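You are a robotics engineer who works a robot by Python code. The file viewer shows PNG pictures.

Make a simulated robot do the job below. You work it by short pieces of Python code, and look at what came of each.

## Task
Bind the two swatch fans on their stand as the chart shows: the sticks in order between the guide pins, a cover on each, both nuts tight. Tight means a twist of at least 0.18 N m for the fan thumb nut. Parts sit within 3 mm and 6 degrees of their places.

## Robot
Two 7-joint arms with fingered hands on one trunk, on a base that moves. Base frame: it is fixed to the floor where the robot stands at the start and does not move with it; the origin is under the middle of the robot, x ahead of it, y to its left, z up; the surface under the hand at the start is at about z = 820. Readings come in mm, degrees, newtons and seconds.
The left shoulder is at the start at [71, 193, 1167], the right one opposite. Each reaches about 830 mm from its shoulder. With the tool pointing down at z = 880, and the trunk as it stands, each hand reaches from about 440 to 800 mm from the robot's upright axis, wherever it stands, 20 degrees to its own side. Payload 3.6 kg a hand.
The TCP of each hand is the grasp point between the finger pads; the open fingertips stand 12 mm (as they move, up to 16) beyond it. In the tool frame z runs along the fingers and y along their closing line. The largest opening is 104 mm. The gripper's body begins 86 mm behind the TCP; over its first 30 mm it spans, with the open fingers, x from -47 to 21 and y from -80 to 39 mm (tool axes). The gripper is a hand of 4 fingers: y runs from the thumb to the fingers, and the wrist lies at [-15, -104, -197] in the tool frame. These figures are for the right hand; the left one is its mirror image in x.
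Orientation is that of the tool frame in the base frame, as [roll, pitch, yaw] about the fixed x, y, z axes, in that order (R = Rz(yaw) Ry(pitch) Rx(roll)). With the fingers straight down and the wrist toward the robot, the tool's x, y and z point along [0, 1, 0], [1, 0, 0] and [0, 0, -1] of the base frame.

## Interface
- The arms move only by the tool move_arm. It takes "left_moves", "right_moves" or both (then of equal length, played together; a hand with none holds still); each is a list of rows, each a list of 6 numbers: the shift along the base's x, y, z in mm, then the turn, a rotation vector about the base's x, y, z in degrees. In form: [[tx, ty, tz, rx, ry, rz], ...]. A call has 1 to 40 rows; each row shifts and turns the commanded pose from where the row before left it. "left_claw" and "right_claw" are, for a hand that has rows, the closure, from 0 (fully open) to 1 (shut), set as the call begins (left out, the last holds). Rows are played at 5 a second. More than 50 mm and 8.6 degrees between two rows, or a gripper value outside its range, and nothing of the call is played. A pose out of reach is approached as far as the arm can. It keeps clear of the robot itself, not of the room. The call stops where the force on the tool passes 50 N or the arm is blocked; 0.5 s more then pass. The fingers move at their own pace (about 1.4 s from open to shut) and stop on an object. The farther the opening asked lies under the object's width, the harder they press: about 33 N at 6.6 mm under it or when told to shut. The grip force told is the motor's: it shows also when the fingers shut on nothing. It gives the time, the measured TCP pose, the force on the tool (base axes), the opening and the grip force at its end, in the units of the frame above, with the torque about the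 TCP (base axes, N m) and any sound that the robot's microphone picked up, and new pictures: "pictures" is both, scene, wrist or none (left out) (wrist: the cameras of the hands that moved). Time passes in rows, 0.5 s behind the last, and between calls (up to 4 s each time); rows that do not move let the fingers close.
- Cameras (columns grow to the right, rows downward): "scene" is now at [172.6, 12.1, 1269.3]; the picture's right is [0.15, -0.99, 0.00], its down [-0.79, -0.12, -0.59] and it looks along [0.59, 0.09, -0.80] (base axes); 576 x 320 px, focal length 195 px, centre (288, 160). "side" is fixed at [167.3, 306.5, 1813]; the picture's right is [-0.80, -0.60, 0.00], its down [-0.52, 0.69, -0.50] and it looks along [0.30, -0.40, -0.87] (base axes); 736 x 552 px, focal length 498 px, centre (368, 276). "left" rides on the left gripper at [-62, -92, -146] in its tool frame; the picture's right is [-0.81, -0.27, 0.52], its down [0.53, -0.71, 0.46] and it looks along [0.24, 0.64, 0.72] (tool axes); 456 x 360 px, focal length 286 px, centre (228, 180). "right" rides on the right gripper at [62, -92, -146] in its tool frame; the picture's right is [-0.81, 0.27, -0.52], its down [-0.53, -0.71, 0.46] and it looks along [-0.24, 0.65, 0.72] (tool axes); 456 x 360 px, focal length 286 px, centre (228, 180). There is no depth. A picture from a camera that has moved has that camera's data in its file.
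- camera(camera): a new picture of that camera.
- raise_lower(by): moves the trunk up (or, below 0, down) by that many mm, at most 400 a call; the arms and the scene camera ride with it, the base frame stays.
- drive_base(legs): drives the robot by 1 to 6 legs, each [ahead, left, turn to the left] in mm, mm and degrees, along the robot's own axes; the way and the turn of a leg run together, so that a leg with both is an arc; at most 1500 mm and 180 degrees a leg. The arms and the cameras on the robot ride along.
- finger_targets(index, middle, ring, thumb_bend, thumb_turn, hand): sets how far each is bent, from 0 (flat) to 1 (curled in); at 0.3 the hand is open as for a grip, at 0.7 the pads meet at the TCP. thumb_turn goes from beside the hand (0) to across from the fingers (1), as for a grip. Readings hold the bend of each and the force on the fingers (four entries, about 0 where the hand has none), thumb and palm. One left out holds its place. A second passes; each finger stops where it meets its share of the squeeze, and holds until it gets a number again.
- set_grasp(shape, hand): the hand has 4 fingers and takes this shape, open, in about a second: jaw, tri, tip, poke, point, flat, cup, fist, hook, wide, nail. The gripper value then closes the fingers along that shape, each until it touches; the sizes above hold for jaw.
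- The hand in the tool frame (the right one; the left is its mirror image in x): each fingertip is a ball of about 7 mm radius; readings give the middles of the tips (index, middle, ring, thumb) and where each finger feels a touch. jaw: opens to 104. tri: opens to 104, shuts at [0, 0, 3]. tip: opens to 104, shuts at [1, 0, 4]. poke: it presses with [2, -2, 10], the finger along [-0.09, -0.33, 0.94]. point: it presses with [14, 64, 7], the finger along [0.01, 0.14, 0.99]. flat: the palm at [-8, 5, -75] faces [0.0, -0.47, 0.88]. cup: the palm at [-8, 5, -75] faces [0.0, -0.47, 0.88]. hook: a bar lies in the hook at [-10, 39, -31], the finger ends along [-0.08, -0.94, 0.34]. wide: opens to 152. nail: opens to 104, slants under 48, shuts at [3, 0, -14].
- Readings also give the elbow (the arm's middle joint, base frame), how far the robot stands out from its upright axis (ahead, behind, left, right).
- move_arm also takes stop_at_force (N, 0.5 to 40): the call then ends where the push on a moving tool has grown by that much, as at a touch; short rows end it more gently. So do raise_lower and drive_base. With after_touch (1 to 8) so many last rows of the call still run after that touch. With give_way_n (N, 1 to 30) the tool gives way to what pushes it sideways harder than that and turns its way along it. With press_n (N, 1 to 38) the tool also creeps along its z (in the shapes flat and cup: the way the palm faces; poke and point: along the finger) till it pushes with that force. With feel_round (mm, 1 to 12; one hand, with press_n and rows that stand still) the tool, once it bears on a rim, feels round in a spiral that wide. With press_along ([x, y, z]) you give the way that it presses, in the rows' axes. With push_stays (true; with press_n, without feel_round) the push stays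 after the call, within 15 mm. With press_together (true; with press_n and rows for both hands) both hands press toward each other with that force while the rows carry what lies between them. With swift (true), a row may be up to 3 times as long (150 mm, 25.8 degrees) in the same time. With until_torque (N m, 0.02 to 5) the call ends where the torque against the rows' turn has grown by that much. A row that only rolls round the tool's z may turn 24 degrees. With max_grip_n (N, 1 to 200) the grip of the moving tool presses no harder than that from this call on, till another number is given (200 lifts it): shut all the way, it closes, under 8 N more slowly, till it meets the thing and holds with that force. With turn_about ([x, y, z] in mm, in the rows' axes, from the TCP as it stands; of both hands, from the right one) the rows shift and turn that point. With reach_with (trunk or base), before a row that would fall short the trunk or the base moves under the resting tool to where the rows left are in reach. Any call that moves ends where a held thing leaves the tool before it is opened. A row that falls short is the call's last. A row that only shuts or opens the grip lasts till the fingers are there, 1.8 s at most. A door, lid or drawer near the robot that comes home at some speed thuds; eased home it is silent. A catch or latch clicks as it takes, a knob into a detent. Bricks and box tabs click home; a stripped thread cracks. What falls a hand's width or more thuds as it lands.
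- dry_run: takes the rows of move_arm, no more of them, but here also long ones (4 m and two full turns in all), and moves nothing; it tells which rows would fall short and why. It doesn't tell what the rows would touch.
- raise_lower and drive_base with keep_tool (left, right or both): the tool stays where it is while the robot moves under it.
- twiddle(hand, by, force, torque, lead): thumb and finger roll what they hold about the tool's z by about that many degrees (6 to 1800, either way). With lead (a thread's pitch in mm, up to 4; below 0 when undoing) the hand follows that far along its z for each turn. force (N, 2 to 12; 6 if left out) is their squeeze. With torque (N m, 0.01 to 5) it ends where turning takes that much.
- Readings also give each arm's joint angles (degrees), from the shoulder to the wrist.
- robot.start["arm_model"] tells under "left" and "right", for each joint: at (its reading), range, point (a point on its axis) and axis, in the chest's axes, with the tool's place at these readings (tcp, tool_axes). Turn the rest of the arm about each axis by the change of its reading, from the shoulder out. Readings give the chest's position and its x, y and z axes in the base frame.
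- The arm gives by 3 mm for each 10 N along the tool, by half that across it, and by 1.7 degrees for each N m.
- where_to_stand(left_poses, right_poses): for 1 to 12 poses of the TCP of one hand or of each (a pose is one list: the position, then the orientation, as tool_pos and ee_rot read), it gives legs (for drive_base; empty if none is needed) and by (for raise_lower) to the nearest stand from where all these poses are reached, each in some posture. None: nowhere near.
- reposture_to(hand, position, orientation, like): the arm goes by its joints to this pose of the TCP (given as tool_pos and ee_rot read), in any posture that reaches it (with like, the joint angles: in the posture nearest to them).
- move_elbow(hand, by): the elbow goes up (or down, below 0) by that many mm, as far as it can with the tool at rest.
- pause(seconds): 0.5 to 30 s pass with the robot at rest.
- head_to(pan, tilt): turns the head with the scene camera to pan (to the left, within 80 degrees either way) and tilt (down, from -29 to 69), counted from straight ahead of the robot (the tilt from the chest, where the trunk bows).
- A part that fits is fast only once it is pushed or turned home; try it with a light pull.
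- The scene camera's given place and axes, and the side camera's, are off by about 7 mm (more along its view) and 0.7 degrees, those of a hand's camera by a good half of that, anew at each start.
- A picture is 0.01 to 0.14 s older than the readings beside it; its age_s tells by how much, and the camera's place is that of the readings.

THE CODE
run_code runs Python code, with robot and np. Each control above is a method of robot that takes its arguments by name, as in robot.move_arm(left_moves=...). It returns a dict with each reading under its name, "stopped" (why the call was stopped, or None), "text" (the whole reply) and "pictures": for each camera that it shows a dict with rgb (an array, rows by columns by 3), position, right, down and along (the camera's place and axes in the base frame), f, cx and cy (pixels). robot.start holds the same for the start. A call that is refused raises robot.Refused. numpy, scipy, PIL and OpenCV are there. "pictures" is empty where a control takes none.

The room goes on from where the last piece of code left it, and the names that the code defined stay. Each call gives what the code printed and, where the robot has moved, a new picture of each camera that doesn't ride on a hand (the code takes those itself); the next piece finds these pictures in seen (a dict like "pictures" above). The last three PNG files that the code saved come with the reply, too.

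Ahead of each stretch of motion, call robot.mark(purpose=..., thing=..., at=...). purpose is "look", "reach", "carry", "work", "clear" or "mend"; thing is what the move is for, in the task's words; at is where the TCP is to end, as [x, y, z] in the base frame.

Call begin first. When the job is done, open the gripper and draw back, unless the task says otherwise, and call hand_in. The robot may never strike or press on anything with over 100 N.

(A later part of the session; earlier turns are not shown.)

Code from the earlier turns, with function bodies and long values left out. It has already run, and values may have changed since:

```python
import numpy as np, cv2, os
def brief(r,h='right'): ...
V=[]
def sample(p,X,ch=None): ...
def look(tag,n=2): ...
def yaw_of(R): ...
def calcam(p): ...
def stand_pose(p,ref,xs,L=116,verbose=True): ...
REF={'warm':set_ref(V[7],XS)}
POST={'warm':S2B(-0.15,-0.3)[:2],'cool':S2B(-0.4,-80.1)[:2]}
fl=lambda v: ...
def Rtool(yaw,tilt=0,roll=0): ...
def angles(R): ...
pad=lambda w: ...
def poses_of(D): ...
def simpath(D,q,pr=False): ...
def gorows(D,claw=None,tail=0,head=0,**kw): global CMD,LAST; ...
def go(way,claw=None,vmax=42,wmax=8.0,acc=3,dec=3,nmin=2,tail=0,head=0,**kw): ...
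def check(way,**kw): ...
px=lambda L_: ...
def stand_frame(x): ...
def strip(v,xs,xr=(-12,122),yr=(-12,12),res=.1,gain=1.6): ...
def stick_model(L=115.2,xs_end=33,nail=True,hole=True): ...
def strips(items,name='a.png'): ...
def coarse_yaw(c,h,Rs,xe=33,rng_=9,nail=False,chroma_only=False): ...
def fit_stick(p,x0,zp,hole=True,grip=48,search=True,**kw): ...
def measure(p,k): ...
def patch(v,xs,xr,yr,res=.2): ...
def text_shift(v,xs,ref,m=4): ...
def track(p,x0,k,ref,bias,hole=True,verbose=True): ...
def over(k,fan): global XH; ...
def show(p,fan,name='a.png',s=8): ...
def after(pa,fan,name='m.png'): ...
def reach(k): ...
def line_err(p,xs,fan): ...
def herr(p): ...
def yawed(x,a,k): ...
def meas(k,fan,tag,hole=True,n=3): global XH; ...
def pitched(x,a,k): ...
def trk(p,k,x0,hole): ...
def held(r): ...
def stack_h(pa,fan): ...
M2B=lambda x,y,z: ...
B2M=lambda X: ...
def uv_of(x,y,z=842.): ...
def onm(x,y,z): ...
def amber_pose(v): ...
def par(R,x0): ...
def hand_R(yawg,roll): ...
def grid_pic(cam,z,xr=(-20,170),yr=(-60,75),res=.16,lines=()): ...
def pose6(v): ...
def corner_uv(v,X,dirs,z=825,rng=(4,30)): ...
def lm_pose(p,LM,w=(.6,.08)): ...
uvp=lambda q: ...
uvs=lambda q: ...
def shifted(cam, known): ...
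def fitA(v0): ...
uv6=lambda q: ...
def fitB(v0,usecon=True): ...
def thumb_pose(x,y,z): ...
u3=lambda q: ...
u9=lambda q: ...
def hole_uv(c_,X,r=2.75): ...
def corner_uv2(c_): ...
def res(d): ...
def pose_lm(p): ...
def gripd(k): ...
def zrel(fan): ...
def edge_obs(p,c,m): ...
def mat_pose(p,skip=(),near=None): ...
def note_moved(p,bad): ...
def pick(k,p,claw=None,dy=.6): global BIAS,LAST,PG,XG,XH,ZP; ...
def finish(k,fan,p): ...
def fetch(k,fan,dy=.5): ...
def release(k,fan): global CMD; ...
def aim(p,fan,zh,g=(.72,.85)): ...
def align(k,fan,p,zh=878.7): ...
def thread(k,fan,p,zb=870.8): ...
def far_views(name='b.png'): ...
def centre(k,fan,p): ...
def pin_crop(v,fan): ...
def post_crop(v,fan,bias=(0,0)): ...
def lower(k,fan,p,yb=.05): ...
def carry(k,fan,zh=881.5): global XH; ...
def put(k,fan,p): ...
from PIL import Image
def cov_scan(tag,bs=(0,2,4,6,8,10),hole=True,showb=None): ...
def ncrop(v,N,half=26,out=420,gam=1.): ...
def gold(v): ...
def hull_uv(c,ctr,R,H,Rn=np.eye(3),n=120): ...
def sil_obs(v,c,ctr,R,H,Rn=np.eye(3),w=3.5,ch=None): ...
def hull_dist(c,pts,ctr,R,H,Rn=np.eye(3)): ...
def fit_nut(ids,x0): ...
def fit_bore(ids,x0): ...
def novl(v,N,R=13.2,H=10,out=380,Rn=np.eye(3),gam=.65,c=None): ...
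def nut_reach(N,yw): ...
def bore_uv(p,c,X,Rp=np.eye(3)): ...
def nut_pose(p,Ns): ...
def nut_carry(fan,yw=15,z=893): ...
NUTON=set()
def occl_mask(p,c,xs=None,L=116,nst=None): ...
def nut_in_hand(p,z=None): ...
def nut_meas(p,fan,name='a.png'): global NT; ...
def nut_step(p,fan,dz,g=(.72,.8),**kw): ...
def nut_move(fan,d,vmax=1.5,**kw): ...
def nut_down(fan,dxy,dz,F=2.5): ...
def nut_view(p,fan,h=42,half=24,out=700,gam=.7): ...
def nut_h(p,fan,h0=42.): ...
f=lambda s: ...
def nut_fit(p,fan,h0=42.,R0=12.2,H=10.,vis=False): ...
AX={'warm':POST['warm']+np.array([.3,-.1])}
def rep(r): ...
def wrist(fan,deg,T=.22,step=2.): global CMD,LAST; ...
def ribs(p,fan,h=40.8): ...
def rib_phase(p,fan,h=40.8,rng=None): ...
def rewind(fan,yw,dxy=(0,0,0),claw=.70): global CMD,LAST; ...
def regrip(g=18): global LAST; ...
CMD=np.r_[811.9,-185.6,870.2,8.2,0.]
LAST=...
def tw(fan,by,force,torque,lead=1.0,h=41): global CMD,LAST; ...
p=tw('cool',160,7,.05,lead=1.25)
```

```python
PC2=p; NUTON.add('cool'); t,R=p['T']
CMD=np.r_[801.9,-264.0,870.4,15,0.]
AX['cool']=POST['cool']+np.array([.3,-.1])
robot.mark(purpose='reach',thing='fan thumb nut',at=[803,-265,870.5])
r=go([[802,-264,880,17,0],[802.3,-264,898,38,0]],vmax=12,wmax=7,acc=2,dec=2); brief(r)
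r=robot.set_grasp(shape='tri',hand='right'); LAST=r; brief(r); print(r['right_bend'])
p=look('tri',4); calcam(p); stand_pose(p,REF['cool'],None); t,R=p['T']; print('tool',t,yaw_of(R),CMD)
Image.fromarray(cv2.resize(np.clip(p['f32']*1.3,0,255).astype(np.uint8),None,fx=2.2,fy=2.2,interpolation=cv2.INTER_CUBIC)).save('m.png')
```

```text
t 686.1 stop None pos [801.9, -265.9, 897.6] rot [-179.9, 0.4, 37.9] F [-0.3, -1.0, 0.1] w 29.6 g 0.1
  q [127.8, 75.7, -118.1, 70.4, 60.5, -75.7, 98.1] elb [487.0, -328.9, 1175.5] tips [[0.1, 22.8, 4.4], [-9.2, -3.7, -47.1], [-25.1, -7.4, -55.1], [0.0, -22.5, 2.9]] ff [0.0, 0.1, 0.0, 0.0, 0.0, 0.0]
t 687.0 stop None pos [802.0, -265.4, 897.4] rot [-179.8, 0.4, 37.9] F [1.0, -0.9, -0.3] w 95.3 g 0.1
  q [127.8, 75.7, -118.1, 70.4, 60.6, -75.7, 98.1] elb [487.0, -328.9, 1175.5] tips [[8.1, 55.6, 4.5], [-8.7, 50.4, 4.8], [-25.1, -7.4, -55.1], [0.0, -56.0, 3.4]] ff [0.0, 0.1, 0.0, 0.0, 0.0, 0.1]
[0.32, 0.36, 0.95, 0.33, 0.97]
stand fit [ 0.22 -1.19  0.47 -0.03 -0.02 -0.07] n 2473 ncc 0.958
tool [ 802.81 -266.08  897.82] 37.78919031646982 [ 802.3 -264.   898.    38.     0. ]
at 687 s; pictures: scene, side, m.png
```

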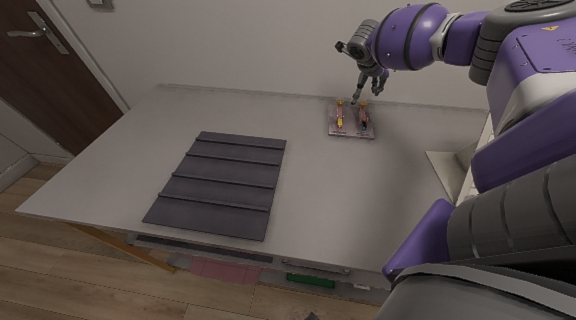

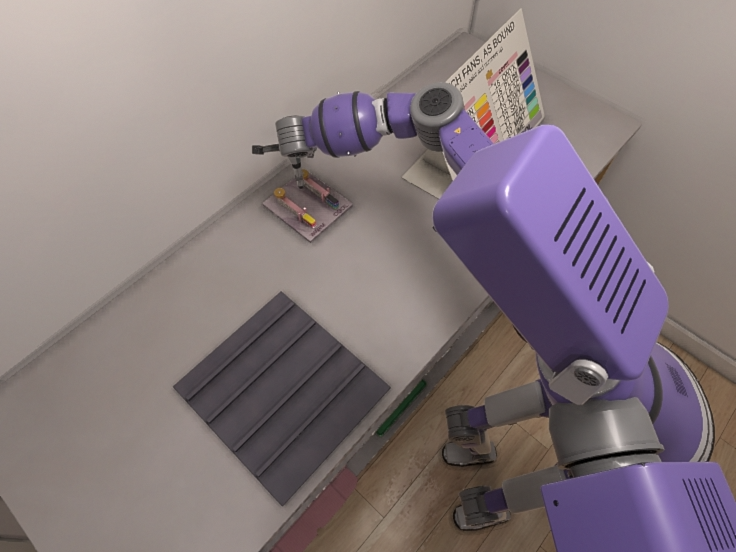

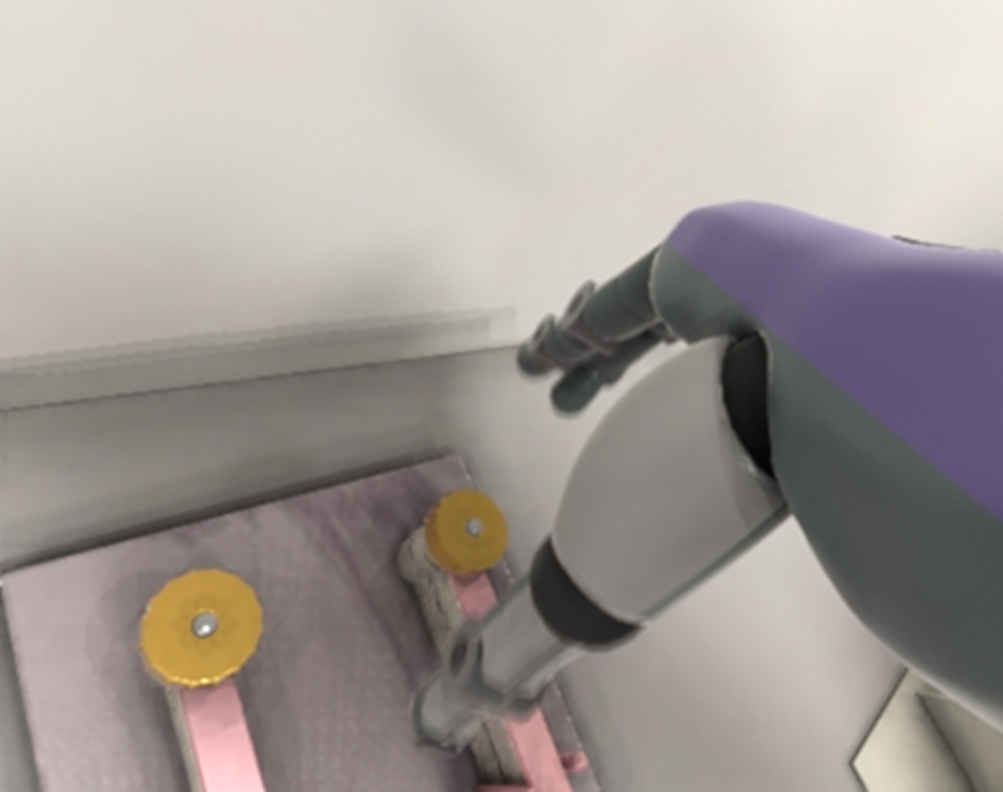

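```python
PC=np.array([-.2,.8,0])
t,R=p['T']; want=np.r_[AX['cool'],870.3]-Rtool(38)@PC; d=want-t; print(d)
tgt=CMD+np.r_[d,0,0]; way=[tgt+[0,0,14,0,0],tgt]; o=check(way,vmax=6); print(min(x[1] for x in o))
r=go(way,claw=.62,vmax=6,acc=2,dec=3,tail=1,stop_at_force=3); brief(r)
p=look('tri_at',8); calcam(p); stand_pose(p,REF['cool'],None); t,R=p['T']; print('tool',t,yaw_of(R),'axis in tool',R.T@(np.r_[AX['cool'],872]-t)); nut_fit(p,'cool',41); print('ribs',rib_phase(p,'cool',rng=(188,236)))
Image.fromarray(np.hstack(nut_view(p,'cool',40.5,out=600,half=34))).save('a.png'); PT0=p
```

```text
[ -0.02   0.48 -27.52]
158.4655901741534
t 688.9 stop None pos [800.9, -264.6, 871.1] rot [-179.8, 0.4, 37.9] F [0.1, -0.5, -0.3] w 39.8 g 0.0
  q [123.6, 74.4, -118.4, 68.9, 61.2, -72.1, 100.5] elb [487.9, -323.5, 1165.0] tips [[9.2, 27.1, 4.0], [-9.2, 27.2, 4.3], [-25.1, -7.4, -55.1], [-0.2, -28.2, 3.0]] ff [0.0, 0.0, 0.1, 0.1, 0.1, 0.1]
stand fit [ 0.71 -1.5   0.71  0.   -0.03 -0.07] n 2373 ncc 0.959
tool [ 802.05 -265.56  871.69] 37.87409074497755 axis in tool [ 0.35  1.28 -0.32]
nut top h 40.49 side -0.25 R 12.58 rms 0.19
ribs (np.float64(19.4), np.float64(0.084), np.float64(0.012))
at 689 s; pictures: scene, side, a.png
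```

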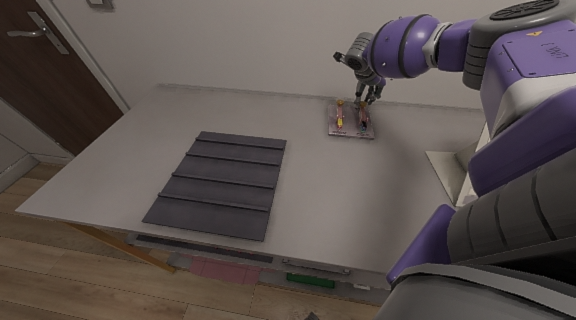

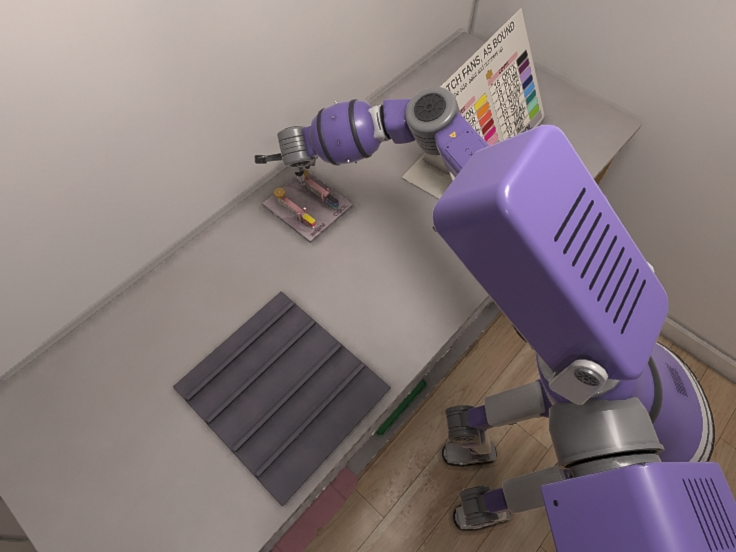

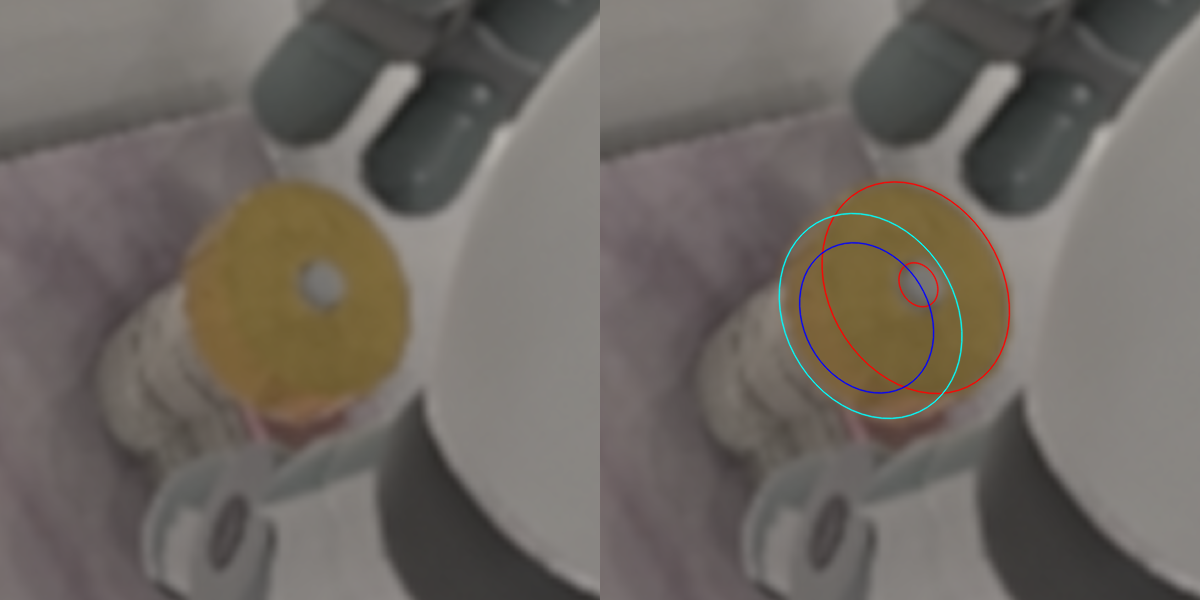

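```python
PC=np.array([.3,1.1,0])
robot.mark(purpose='work',thing='fan thumb nut',at=fl(CMD[:3]))
r=robot.move_arm(right_moves=[[0]*6]*3,right_claw=1.0,max_grip_n=20); LAST=r; rep(r); print(r['right_fingertips'])
F=np.array(r.get('right_mean force') or r['right_ft_force'])
if min(r['right_finger forces'][0],r['right_finger forces'][1])>2 and np.linalg.norm(F)<4.5:
    p=wrist('cool',26,T=.23); print(LAST['right_fingertips'],'ribs',rib_phase(p,'cool',rng=(188,226)))
    Image.fromarray(np.hstack([nut_view(q_,'cool',40.5,out=600,half=30)[0] for q_ in (PT0,p)])).save('a.png')
```

```text
t 690.9 stop None 
 pos [801.2, -264.3, 870.8] [-179.9, 0.4, 37.7] F [0.1, 0.7, -0.5] [-0.02, 0.13, 0.15] T [-0.02, 0.04, -0.03] g 19.7 ff [7.9, 9.1, 0.0, 0.0, 18.1, 0.0] 
 tips [10.7, 14.1, 3.7] [1.2, -16.8, 1.8] touch [[6.4, 11.3, 3.6], [-8.1, 11.0, 3.7], None, [0.3, -12.3, 2.6]] []
[[10.7, 14.1, 3.7], [-10.0, 15.3, 3.2], [-25.3, -5.6, -64.0], [1.2, -16.8, 1.8]]
t 693.8 stop None 
 pos [802.4, -263.9, 871.2] [-180.0, 0.2, 12.0] F [0.3, 0.4, 0.0] None T [0.01, -0.01, 0.04] g 20.7 ff [11.1, 11.3, 0.0, 0.0, 17.7, 0.0] 
 tips [8.3, 14.0, 4.3] [-0.1, -16.5, 2.9] touch [[5.8, 10.4, 3.9], [-7.2, 11.8, 3.5], None, [-1.0, -11.5, 2.6]] []
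stand fit [ 0.26 -0.83  0.21 -0.01 -0.01  0.05] n 3044 ncc 0.928
tool [ 802.89 -265.2   871.05] 12.011014420735744
[[8.3, 14.0, 4.3], [-8.9, 14.8, 3.7], [-25.1, -3.7, -65.3], [-0.1, -16.5, 2.9]] ribs (np.float64(16.4), np.float64(0.335), np.float64(0.195))
at 694 s; pictures: scene, side, a.png
```

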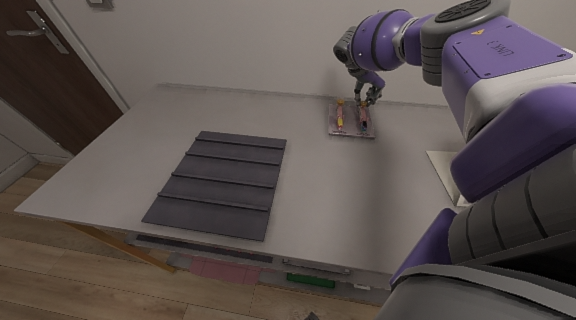

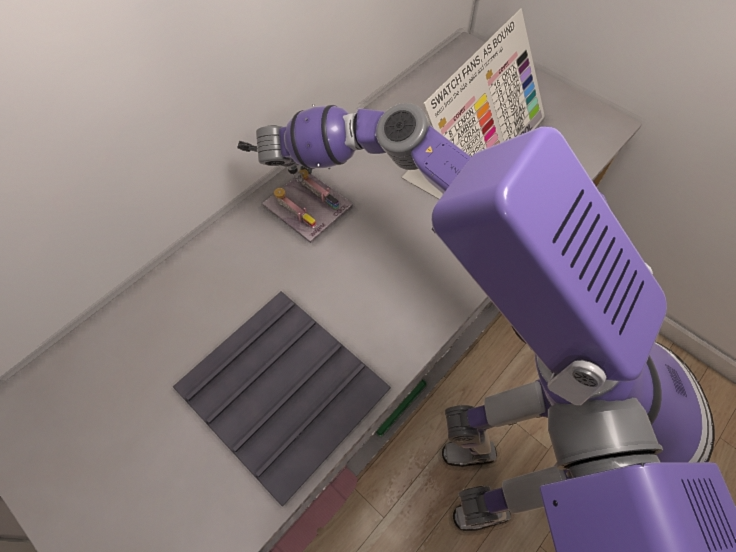

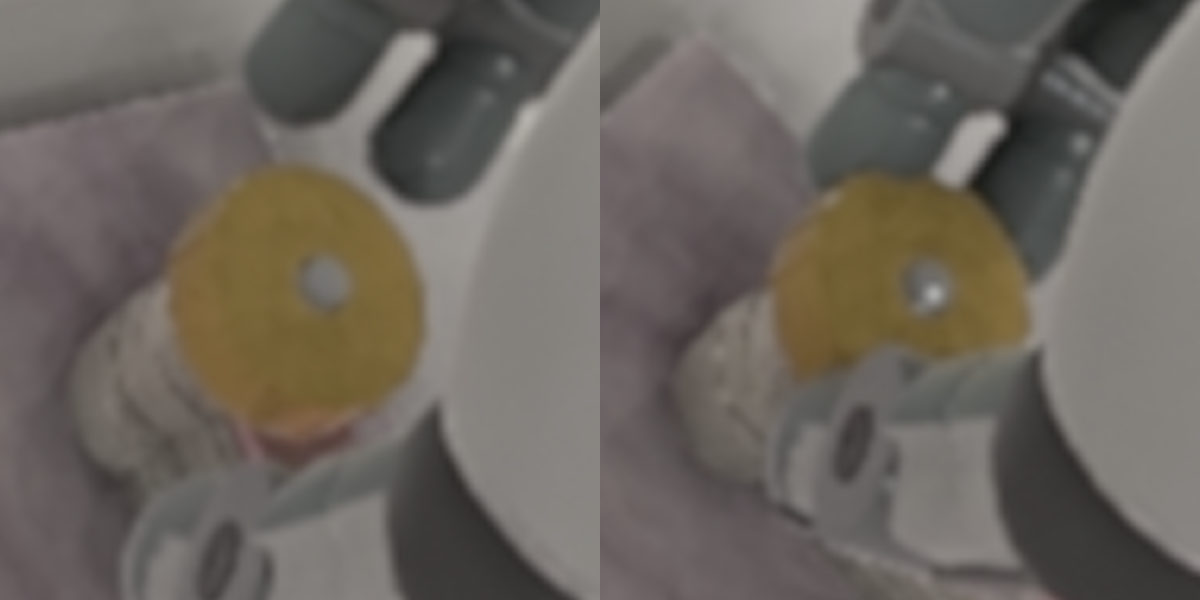

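```python
print(LAST["right joints allow a turn about the tool's z of"], robot.dry_run(right_moves=[[0,0,0,0,0,-2]]*9)['text'].split('\n')[0][:200])
p=wrist('cool',18,T=.19); print(LAST['right_fingertips'],LAST['right_joint angles'])
Image.fromarray(np.hstack([nut_view(q_,'cool',40.5,out=600,half=30)[0] for q_ in (PT0,p)])).save('a.png')
```

```text
[10.0, -90.0] every row is in reach
t 695.9 stop None 
 pos [802.3, -263.9, 871.1] [-179.8, 0.2, -6.1] F [-0.5, -1.0, 0.3] None T [-0.02, 0.0, 0.08] g 19.9 ff [12.0, 11.5, 0.0, 0.0, 18.0, 0.0] 
 tips [8.3, 14.0, 4.3] [0.6, -16.2, 3.2] touch [[6.0, 10.9, 4.4], [-6.9, 12.2, 4.2], None, [-0.4, -11.4, 3.7]] []
stand fit [-0.58 -1.78 -0.9  -0.05 -0.02  0.19] n 3936 ncc 0.886
tool [ 802.01 -266.14  869.83] -5.900395158629555
[[8.3, 14.0, 4.3], [-8.9, 14.8, 3.7], [-25.1, -3.7, -65.3], [0.6, -16.2, 3.2]] [112.2, 50.7, -115.4, 24.1, 82.1, -89.1, 114.6]
at 696 s; pictures: scene, side, a.png
```

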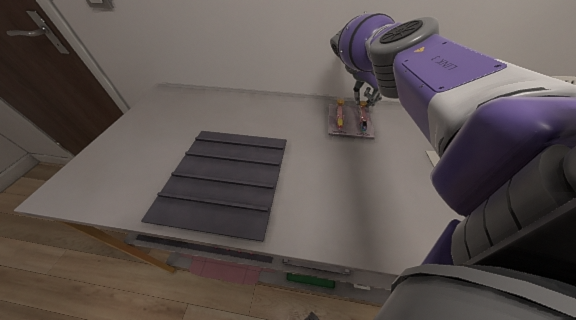

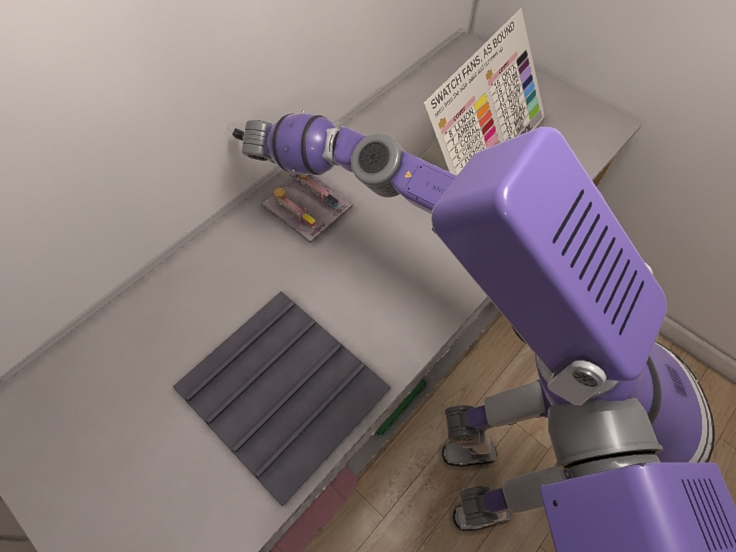

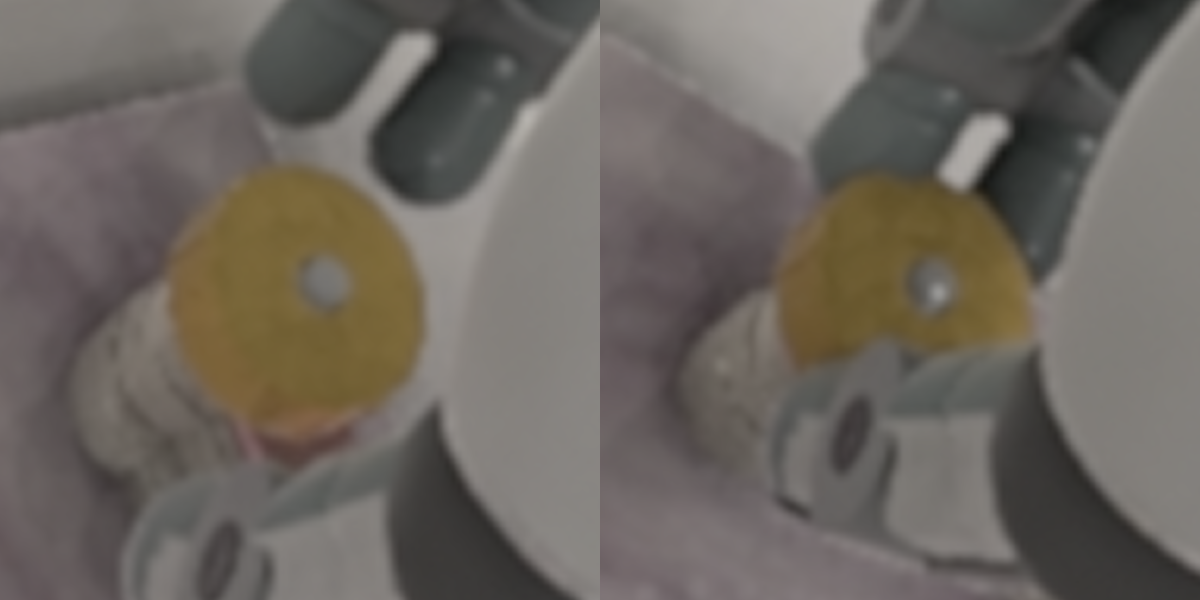

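```python
def rewind(fan,yw,dxy=(0,0,0),claw=.70):
    global LAST,CMD
    n=max(3,int(np.ceil(abs(yw-CMD[3])/7.5))+1); w=np.minimum(1,np.minimum(np.arange(1,n+1)/2,np.arange(n,0,-1)/2)); w/=w.sum(); R=Rtool(CMD[3])
    rows=[[0]*6]*2+[[*(np.array(dxy)*x),0,0,(yw-CMD[3])*x] for x in w]+[[0]*6]
    r=robot.move_arm(right_moves=[[float(v) for v in x] for x in rows],right_claw=claw,turn_about=[float(v) for v in R@PC]); LAST=r; brief(r); CMD=np.r_[CMD[:3]+dxy,yw,0.]
    p=look('wound',8); calcam(p); stand_pose(p,REF[fan],None); t,R=p['T']; p['err']=(t+R@PC)[:2]-AX[fan]; print('tool',t,yaw_of(R),'pinch-axis',p['err']); p['h']=nut_fit(p,fan,41); print('ribs',rib_phase(p,fan,rng=(188,236))); return p
def regrip(g=20):
    global LAST
    r=robot.move_arm(right_moves=[[0]*6]*2,right_claw=1.0,max_grip_n=g); LAST=r; rep(r); return r
pw=rewind('cool',38,claw=.68)
if np.abs(pw['err']).max()<1.8:
    regrip(22); p=wrist('cool',38,T=.23); print(LAST['right_fingertips'])
    Image.fromarray(np.hstack([nut_view(q_,'cool',40.5,out=500,half=30)[0] for q_ in (PT0,pw,p)])).save('a.png')
```

```text
t 698.9 stop None pos [801.3, -264.5, 871.9] rot [179.7, 0.3, 37.8] F [-0.5, 0.3, -0.2] w 33.0 g 0.1
  q [124.5, 74.1, -119.8, 68.9, 61.1, -72.0, 101.0] elb [489.9, -324.2, 1166.6] tips [[9.2, 24.8, 3.7], [-9.3, 24.4, 3.6], [-25.6, -7.0, -55.2], [-0.7, -24.8, 2.9]] ff [0.2, 0.0, 0.1, 0.1, 0.1, 0.1]
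stand fit [ 0.97 -0.83  0.55  0.02 -0.03 -0.15] n 2444 ncc 0.956
tool [ 802.57 -265.42  872.31] 37.68748977164115 pinch-axis [0.35 0.25]
nut top h 40.85 side -0.38 R 12.63 rms 0.25
ribs (np.float64(15.0), np.float64(0.009), np.float64(0.117))
t 700.5 stop None 
 pos [801.7, -264.0, 870.4] [179.7, 0.3, 37.7] F [0.5, 0.0, 0.5] [0.82, -0.32, 0.19] T [0.02, -0.02, -0.01] g 21.9 ff [10.9, 8.6, 0.0, 0.0, 19.0, 0.0] 
 tips [9.9, 14.7, 4.2] [1.1, -16.7, 2.0] touch [[6.8, 11.0, 4.0], [-7.1, 10.9, 3.6], None, [0.1, -11.3, 1.5]] []
t 704.6 stop None 
 pos [802.7, -264.9, 870.6] [-179.7, 0.2, 0.1] F [0.8, -1.7, 0.7] None T [-0.05, -0.03, 0.12] g 22.2 ff [18.0, 15.3, 0.0, 0.0, 20.3, 0.1] 
 tips [8.1, 15.4, 4.8] [-1.2, -15.3, 2.0] touch [[6.4, 11.0, 3.8], [-6.1, 11.5, 3.1], None, [-1.0, -11.6, 2.0]] []
stand fit [-0.43 -1.44 -0.63 -0.04 -0.05  0.13] n 3606 ncc 0.920
tool [ 802.58 -266.2   870.  ] 0.2671293342436625
[[8.1, 15.4, 4.8], [-8.8, 15.0, 3.8], [-25.2, -3.4, -65.9], [-1.2, -15.3, 2.0]]
at 705 s; pictures: scene, side, a.png
```

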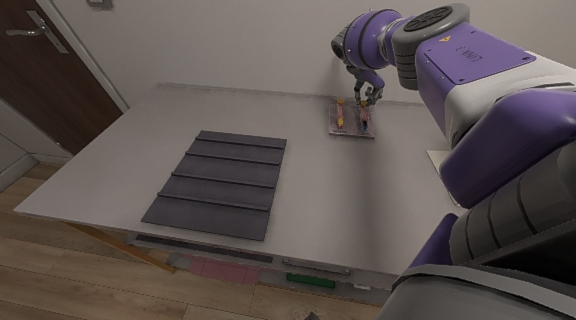

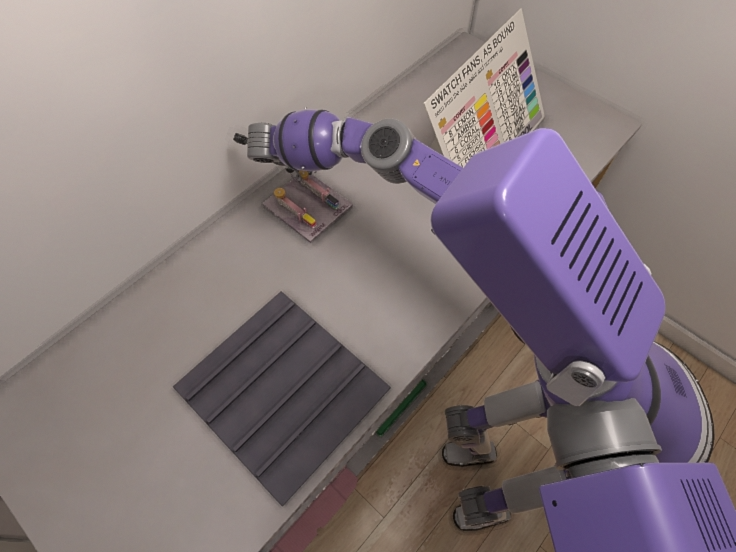

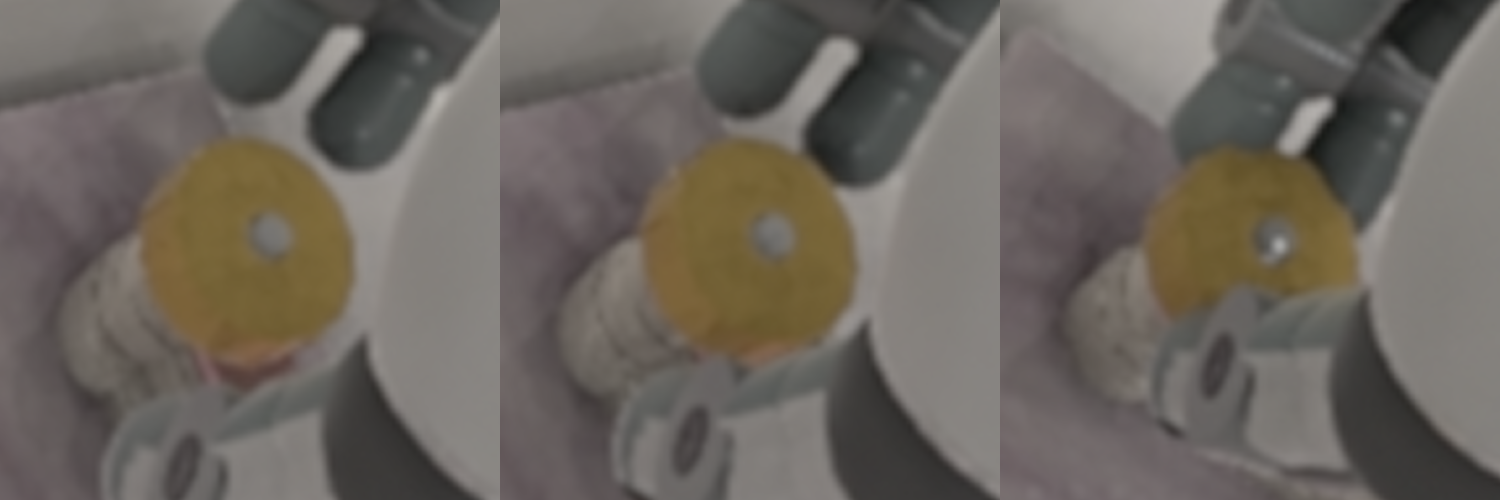

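```python
def stroke(fan,y0=40,y1=-4,T=.23,g=22,step=4.,dxy=(0,0,0)):
    pw=rewind(fan,y0,dxy,claw=.68)
    assert np.abs(pw['err']).max()<1.8
    regrip(g); p=wrist(fan,y0-y1,T=T,step=step); print(LAST['right_fingertips'])
    Image.fromarray(np.hstack([nut_view(q_,fan,40.5,out=500,half=30)[0] for q_ in (pw,p)])).save('a.png'); return p
p=stroke('cool')
```

```text
t 707.8 stop None pos [802.2, -265.2, 869.6] rot [179.8, 0.2, 39.8] F [-0.5, 0.1, -0.3] w 34.6 g 0.1
  q [129.8, 75.1, -124.9, 70.8, 61.4, -70.7, 100.0] elb [487.1, -327.4, 1167.9] tips [[7.9, 24.4, 3.9], [-9.5, 23.6, 3.8], [-25.0, -7.2, -54.9], [-0.2, -24.8, 2.2]] ff [0.1, 0.0, 0.0, 0.1, 0.0, 0.0]
stand fit [-0.03 -1.01  0.74 -0.01 -0.02 -0.04] n 2355 ncc 0.954
tool [ 802.64 -265.88  870.67] 39.767784891156126 pinch-axis [ 0.46 -0.18]
nut top h 40.29 side -0.18 R 12.31 rms 0.30
ribs (np.float64(18.7), np.float64(0.147), np.float64(0.122))
t 709.5 stop None 
 pos [802.4, -264.8, 869.2] [179.8, 0.2, 39.8] F [0.9, -0.2, 0.3] [0.36, -0.22, 0.14] T [-0.01, -0.04, 0.0] g 16.0 ff [7.2, 6.6, 0.0, 0.0, 13.3, 0.0] 
 tips [7.5, 15.9, 3.9] [-0.9, -16.8, 2.5] touch [[5.9, 12.5, 3.4], [-6.9, 10.8, 3.7], None, [-0.4, -13.1, 2.2]] []
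t 712.3 stop None 
 pos [801.8, -263.9, 870.2] [-179.9, 0.4, -4.0] F [-1.7, -0.5, 0.2] None T [-0.01, -0.01, 0.1] g 22.3 ff [11.2, 8.5, 0.1, 0.1, 20.4, 0.0] 
 tips [9.8, 14.5, 3.8] [-0.8, -15.7, 2.6] touch [[8.1, 11.6, 4.2], [-7.1, 10.6, 3.2], None, [-0.4, -12.0, 2.2]] []
stand fit [-0.45 -1.97 -0.84 -0.07 -0.09 -0.03] n 3890 ncc 0.916
tool [ 801.55 -265.89  869.62] -4.031402109570269
[[9.8, 14.5, 3.8], [-10.7, 14.6, 3.2], [-24.6, -3.4, -66.0], [-0.8, -15.7, 2.6]]
at 712 s; pictures: scene, side, a.png
```

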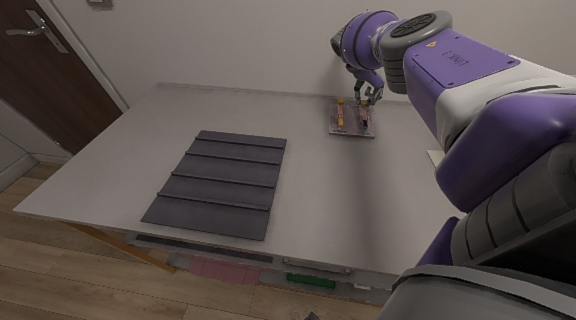

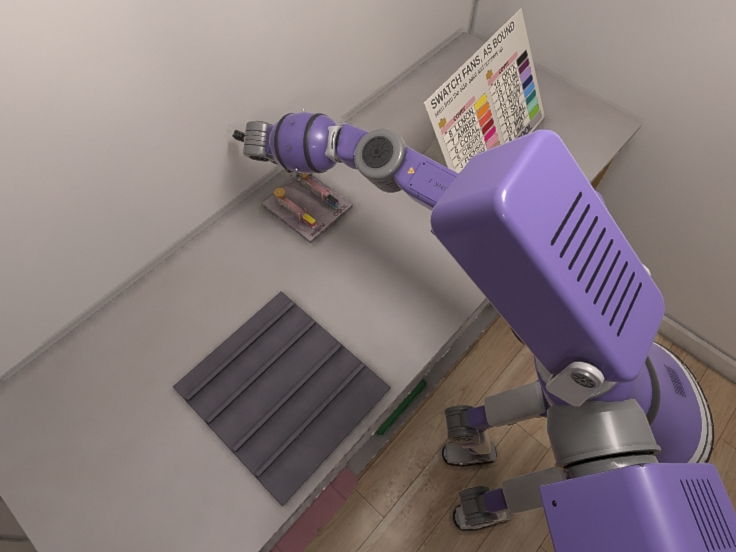

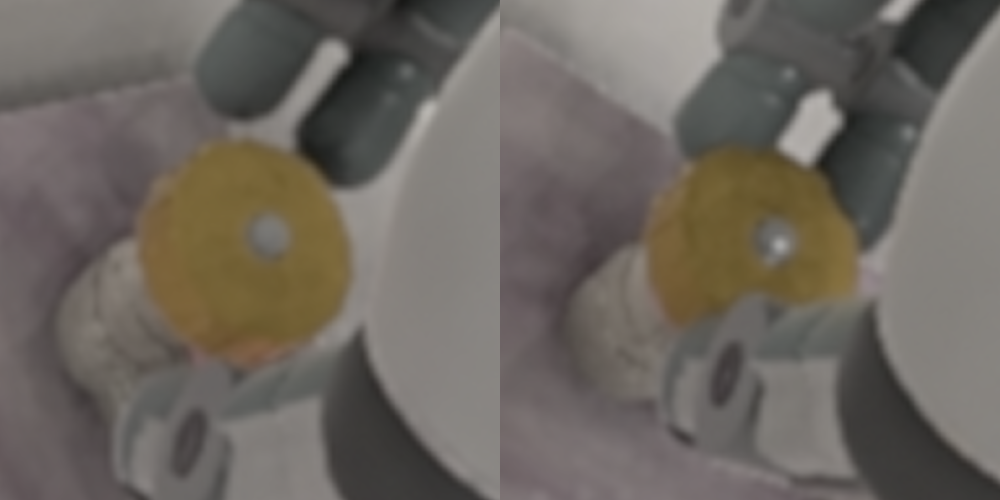

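```python
i0=[i for i,v in enumerate(V) if v is PT0][0]; seq=V[i0:]; print([(v['tag'],round(yaw_of(v['T'][1]))) for v in seq])
def ribs2(p,fan,h=40.5):
    c=dict(p['cal']); c['f32']=p['f32']
    for k_ in ('g','g0','g1','g2'): c.pop(k_,None)
    N=np.r_[POST[fan]+[.3,0],832+h]; a=np.radians(np.arange(0,360,.25)); D=np.stack([np.cos(a),np.sin(a),0*a],1); t=np.arange(10.5,14.5,.033)
    top=np.stack([sample(c,N+D[None]*t[:,None,None],ch) for ch in range(3)],-1)
    im=np.clip(top[::-1]*1.8-30,0,255).astype(np.uint8).copy(); im[-6:,::90]=255; return im
Image.fromarray(np.vstack([ribs2(v,'cool') for v in [PC2]+seq])).save('a.png')
```

```text
[('tri_at', 38), ('tight', 12), ('tight', -6), ('wound', 38), ('tight', 0), ('wound', 40), ('tight', -4)]
at 712 s; pictures: a.png
```

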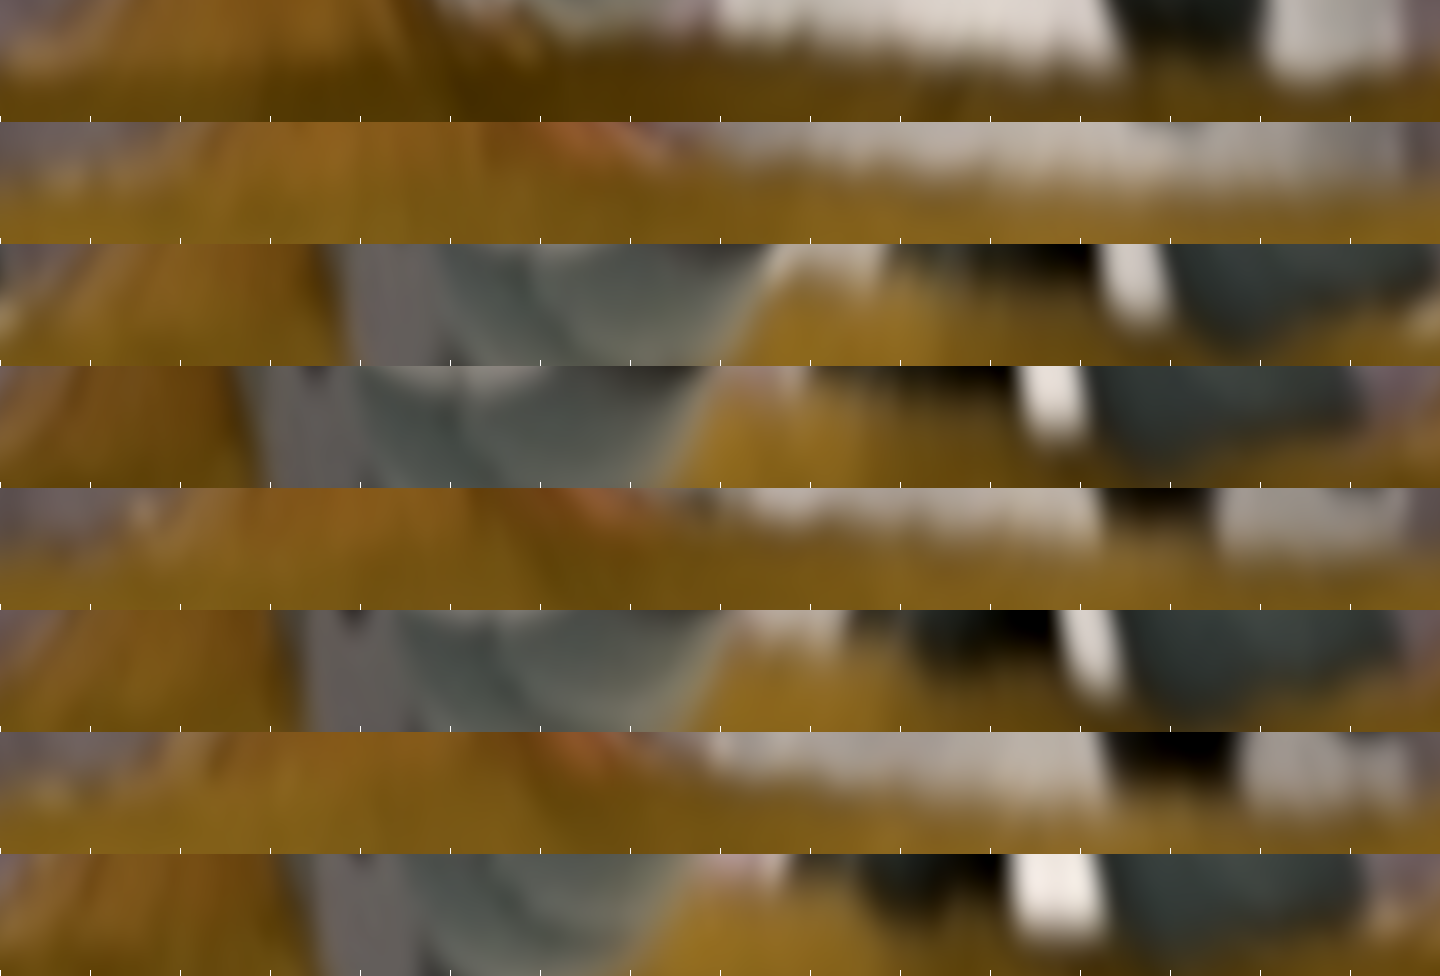

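```python
for v in [PC2,seq[0],seq[3],seq[5]]:
    yw=yaw_of(v['T'][1]); print(v['tag'],[tuple(float(x) for x in rib_phase(v,'cool',40.5,rng=(a-yw,b-yw))) for a,b in ((195,268),(200,245),(222,268))])
for v in [seq[0],seq[3],seq[5]]:
    # warm nut, seen from above in these views
    print('warm',tuple(float(x) for x in rib_phase(v,'warm',40.5,rng=(-80,120))))
```

```text
tw [(19.9, 0.093, 0.034), (19.2, 0.09, 0.02), (19.8, 0.103, 0.023)]
tri_at [(20.2, 0.079, 0.026), (20.6, 0.076, 0.03), (19.6, 0.085, 0.007)]
wound [(5.5, 0.081, 0.042), (5.7, 0.097, 0.032), (4.6, 0.053, 0.032)]
wound [(20.7, 0.097, 0.026), (21.4, 0.11, 0.018), (20.2, 0.09, 0.023)]
warm (15.5, 0.03, 0.227)
warm (0.3, 0.039, 0.305)
warm (19.0, 0.075, 0.245)
at 712 s; pictures: none, as the robot has not moved
```

```python
base_keys=set(LAST.keys()); print([k_ for k_ in LAST if not k_.startswith(('left','right'))])
p=stroke('cool',g=25); print([ (k_,LAST[k_]) for k_ in LAST if k_ not in base_keys])
v=[v for v in V if v['tag']=='wound'][-1]; yw=yaw_of(v['T'][1]); print('ribs before',rib_phase(v,'cool',40.5,rng=(198-yw,266-yw)))
```

```text
['stopped', 'text', 't', 'trunk travel left (down, up)', 'robot x, y, heading', 'stands out', 'chest position', 'chest axes', 'head pan, tilt', 'pictures']
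t 715.3 stop None pos [801.5, -263.9, 870.2] rot [179.9, 0.7, 40.0] F [0.4, -0.4, -1.0] w 35.3 g 0.1
  q [128.1, 74.6, -123.9, 70.1, 61.6, -70.5, 99.7] elb [488.2, -327.4, 1169.3] tips [[8.8, 23.9, 4.1], [-8.9, 24.2, 4.2], [-24.7, -6.4, -55.4], [0.0, -24.8, 3.3]] ff [0.0, 0.1, 0.0, 0.0, 0.1, 0.1]
stand fit [ 0.36 -1.33  0.73  0.03 -0.02 -0.17] n 2356 ncc 0.948
tool [ 802.21 -265.13  870.86] 39.77025364936031 pinch-axis [0.02 0.58]
nut top h 40.31 side -0.04 R 12.57 rms 0.16
ribs (np.float64(15.1), np.float64(0.054), np.float64(0.125))
t 717.2 stop None 
 pos [800.8, -264.2, 869.7] [179.9, 0.4, 39.9] F [-1.0, -0.7, -0.9] [-0.08, -0.91, 0.14] T [-0.04, 0.01, 0.0] g 19.9 ff [8.4, 8.9, 0.0, 0.0, 15.1, 0.0] 
 tips [9.4, 15.3, 3.7] [-0.3, -17.2, 2.3] touch [[7.4, 11.4, 3.3], [-6.1, 9.9, 3.0], None, [1.3, -12.3, 2.7]] []
t 719.9 stop None 
 pos [800.6, -263.9, 869.8] [-179.9, 0.7, -3.8] F [-0.8, 0.1, -0.1] None T [-0.03, 0.0, 0.13] g 25.4 ff [12.3, 12.6, 0.0, 0.0, 23.2, 0.0] 
 tips [8.7, 14.7, 3.4] [-0.7, -17.7, 1.5] touch [[6.6, 11.0, 2.9], [-5.6, 10.0, 4.2], None, [-1.0, -11.3, 1.8]] []
stand fit [ 0.07 -1.9  -0.79 -0.06 -0.13 -0.12] n 3817 ncc 0.919
tool [ 800.88 -266.12  869.49] -3.857098081378467
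[[8.7, 14.7, 3.4], [-7.2, 14.2, 3.9], [-25.9, -4.2, -66.5], [-0.7, -17.7, 1.5]]
[]
ribs before (np.float64(8.5), np.float64(0.056), np.float64(0.042))
at 720 s; pictures: scene, side, a.png
```

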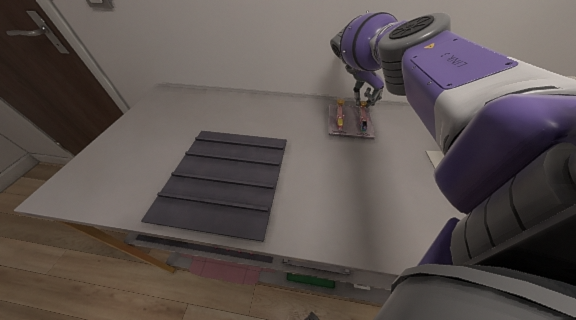

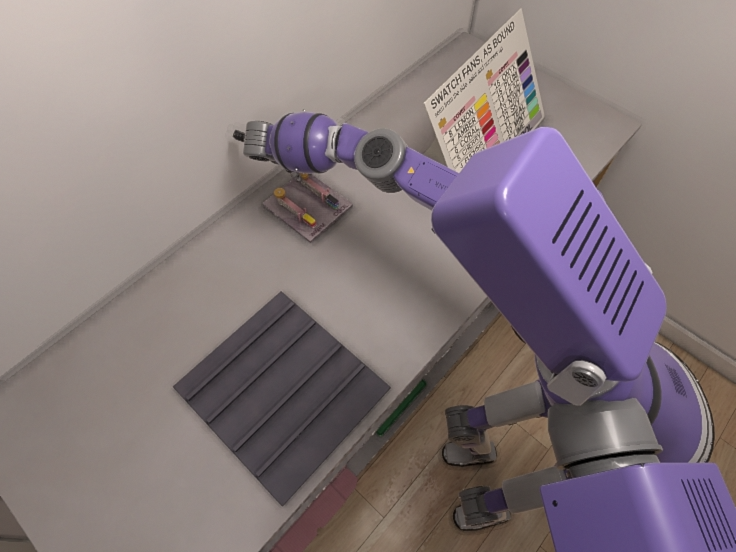

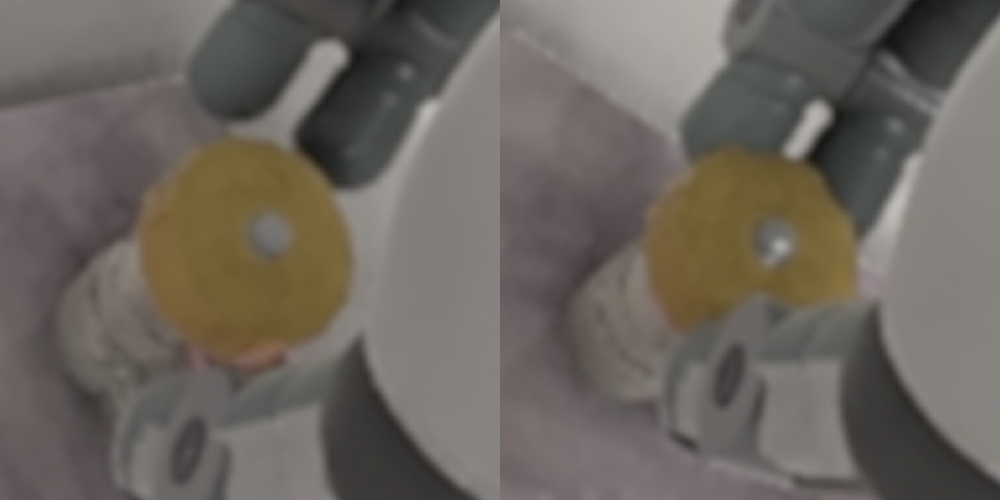

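```python
p=stroke('cool',g=25,T=.19,dxy=(.4,-.3,.3)); print([ (k_,LAST[k_]) for k_ in LAST if k_ not in base_keys])
v=[v for v in V if v['tag']=='wound'][-1]; yw=yaw_of(v['T'][1]); print('ribs before',rib_phase(v,'cool',40.5,rng=(198-yw,266-yw)))
```

```text
t 723.0 stop None pos [802.1, -264.8, 871.8] rot [179.7, 0.3, 39.6] F [-0.3, 0.3, 0.4] w 34.3 g 0.1
  q [126.5, 75.1, -121.1, 70.5, 60.6, -71.3, 99.8] elb [490.0, -325.5, 1167.3] tips [[8.0, 22.6, 4.4], [-7.9, 24.4, 4.2], [-24.6, -7.3, -55.6], [0.0, -25.2, 3.3]] ff [0.1, 0.1, 0.0, 0.1, 0.0, 0.1]
stand fit [ 0.28  0.27 -0.02  0.01 -0.01 -0.03] n 2409 ncc 0.953
tool [ 802.01 -264.85  871.4 ] 39.59554875497361 pinch-axis [-0.18  0.85]
nut top h 40.39 side -0.40 R 12.45 rms 0.20
ribs (np.float64(10.7), np.float64(0.181), np.float64(0.452))
t 724.7 stop None 
 pos [801.3, -264.7, 870.7] [179.8, 0.4, 39.6] F [0.0, -0.4, 0.2] [0.45, -0.4, -0.01] T [-0.01, -0.03, 0.01] g 17.2 ff [7.9, 9.5, 0.0, 0.0, 15.3, 0.0] 
 tips [8.3, 15.2, 3.3] [-1.3, -18.4, 3.1] touch [[6.7, 11.4, 2.2], [-5.6, 10.3, 3.3], None, [-0.3, -13.6, 3.3]] []
t 728.5 stop None 
 pos [803.1, -265.5, 869.2] [179.9, 0.3, -4.1] F [0.0, 0.5, 0.2] None T [0.0, -0.01, 0.15] g 24.8 ff [14.6, 13.5, 0.0, 0.0, 21.1, 0.0] 
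 tips [9.7, 12.2, 2.2] [-0.7, -16.0, 2.5] touch [[6.4, 10.2, 3.2], [-6.8, 10.8, 3.5], None, [-1.3, -11.6, 2.2]] []
stand fit [-0.48 -1.11 -0.22 -0.02  0.04  0.13] n 3771 ncc 0.888
tool [ 803.21 -266.15  869.27] -3.991461778341513
[[9.7, 12.2, 2.2], [-11.2, 13.3, 4.3], [-24.7, -4.2, -65.9], [-0.7, -16.0, 2.5]]
[]
ribs before (np.float64(14.0), np.float64(0.072), np.float64(0.021))
at 728 s; pictures: scene, side, a.png
```

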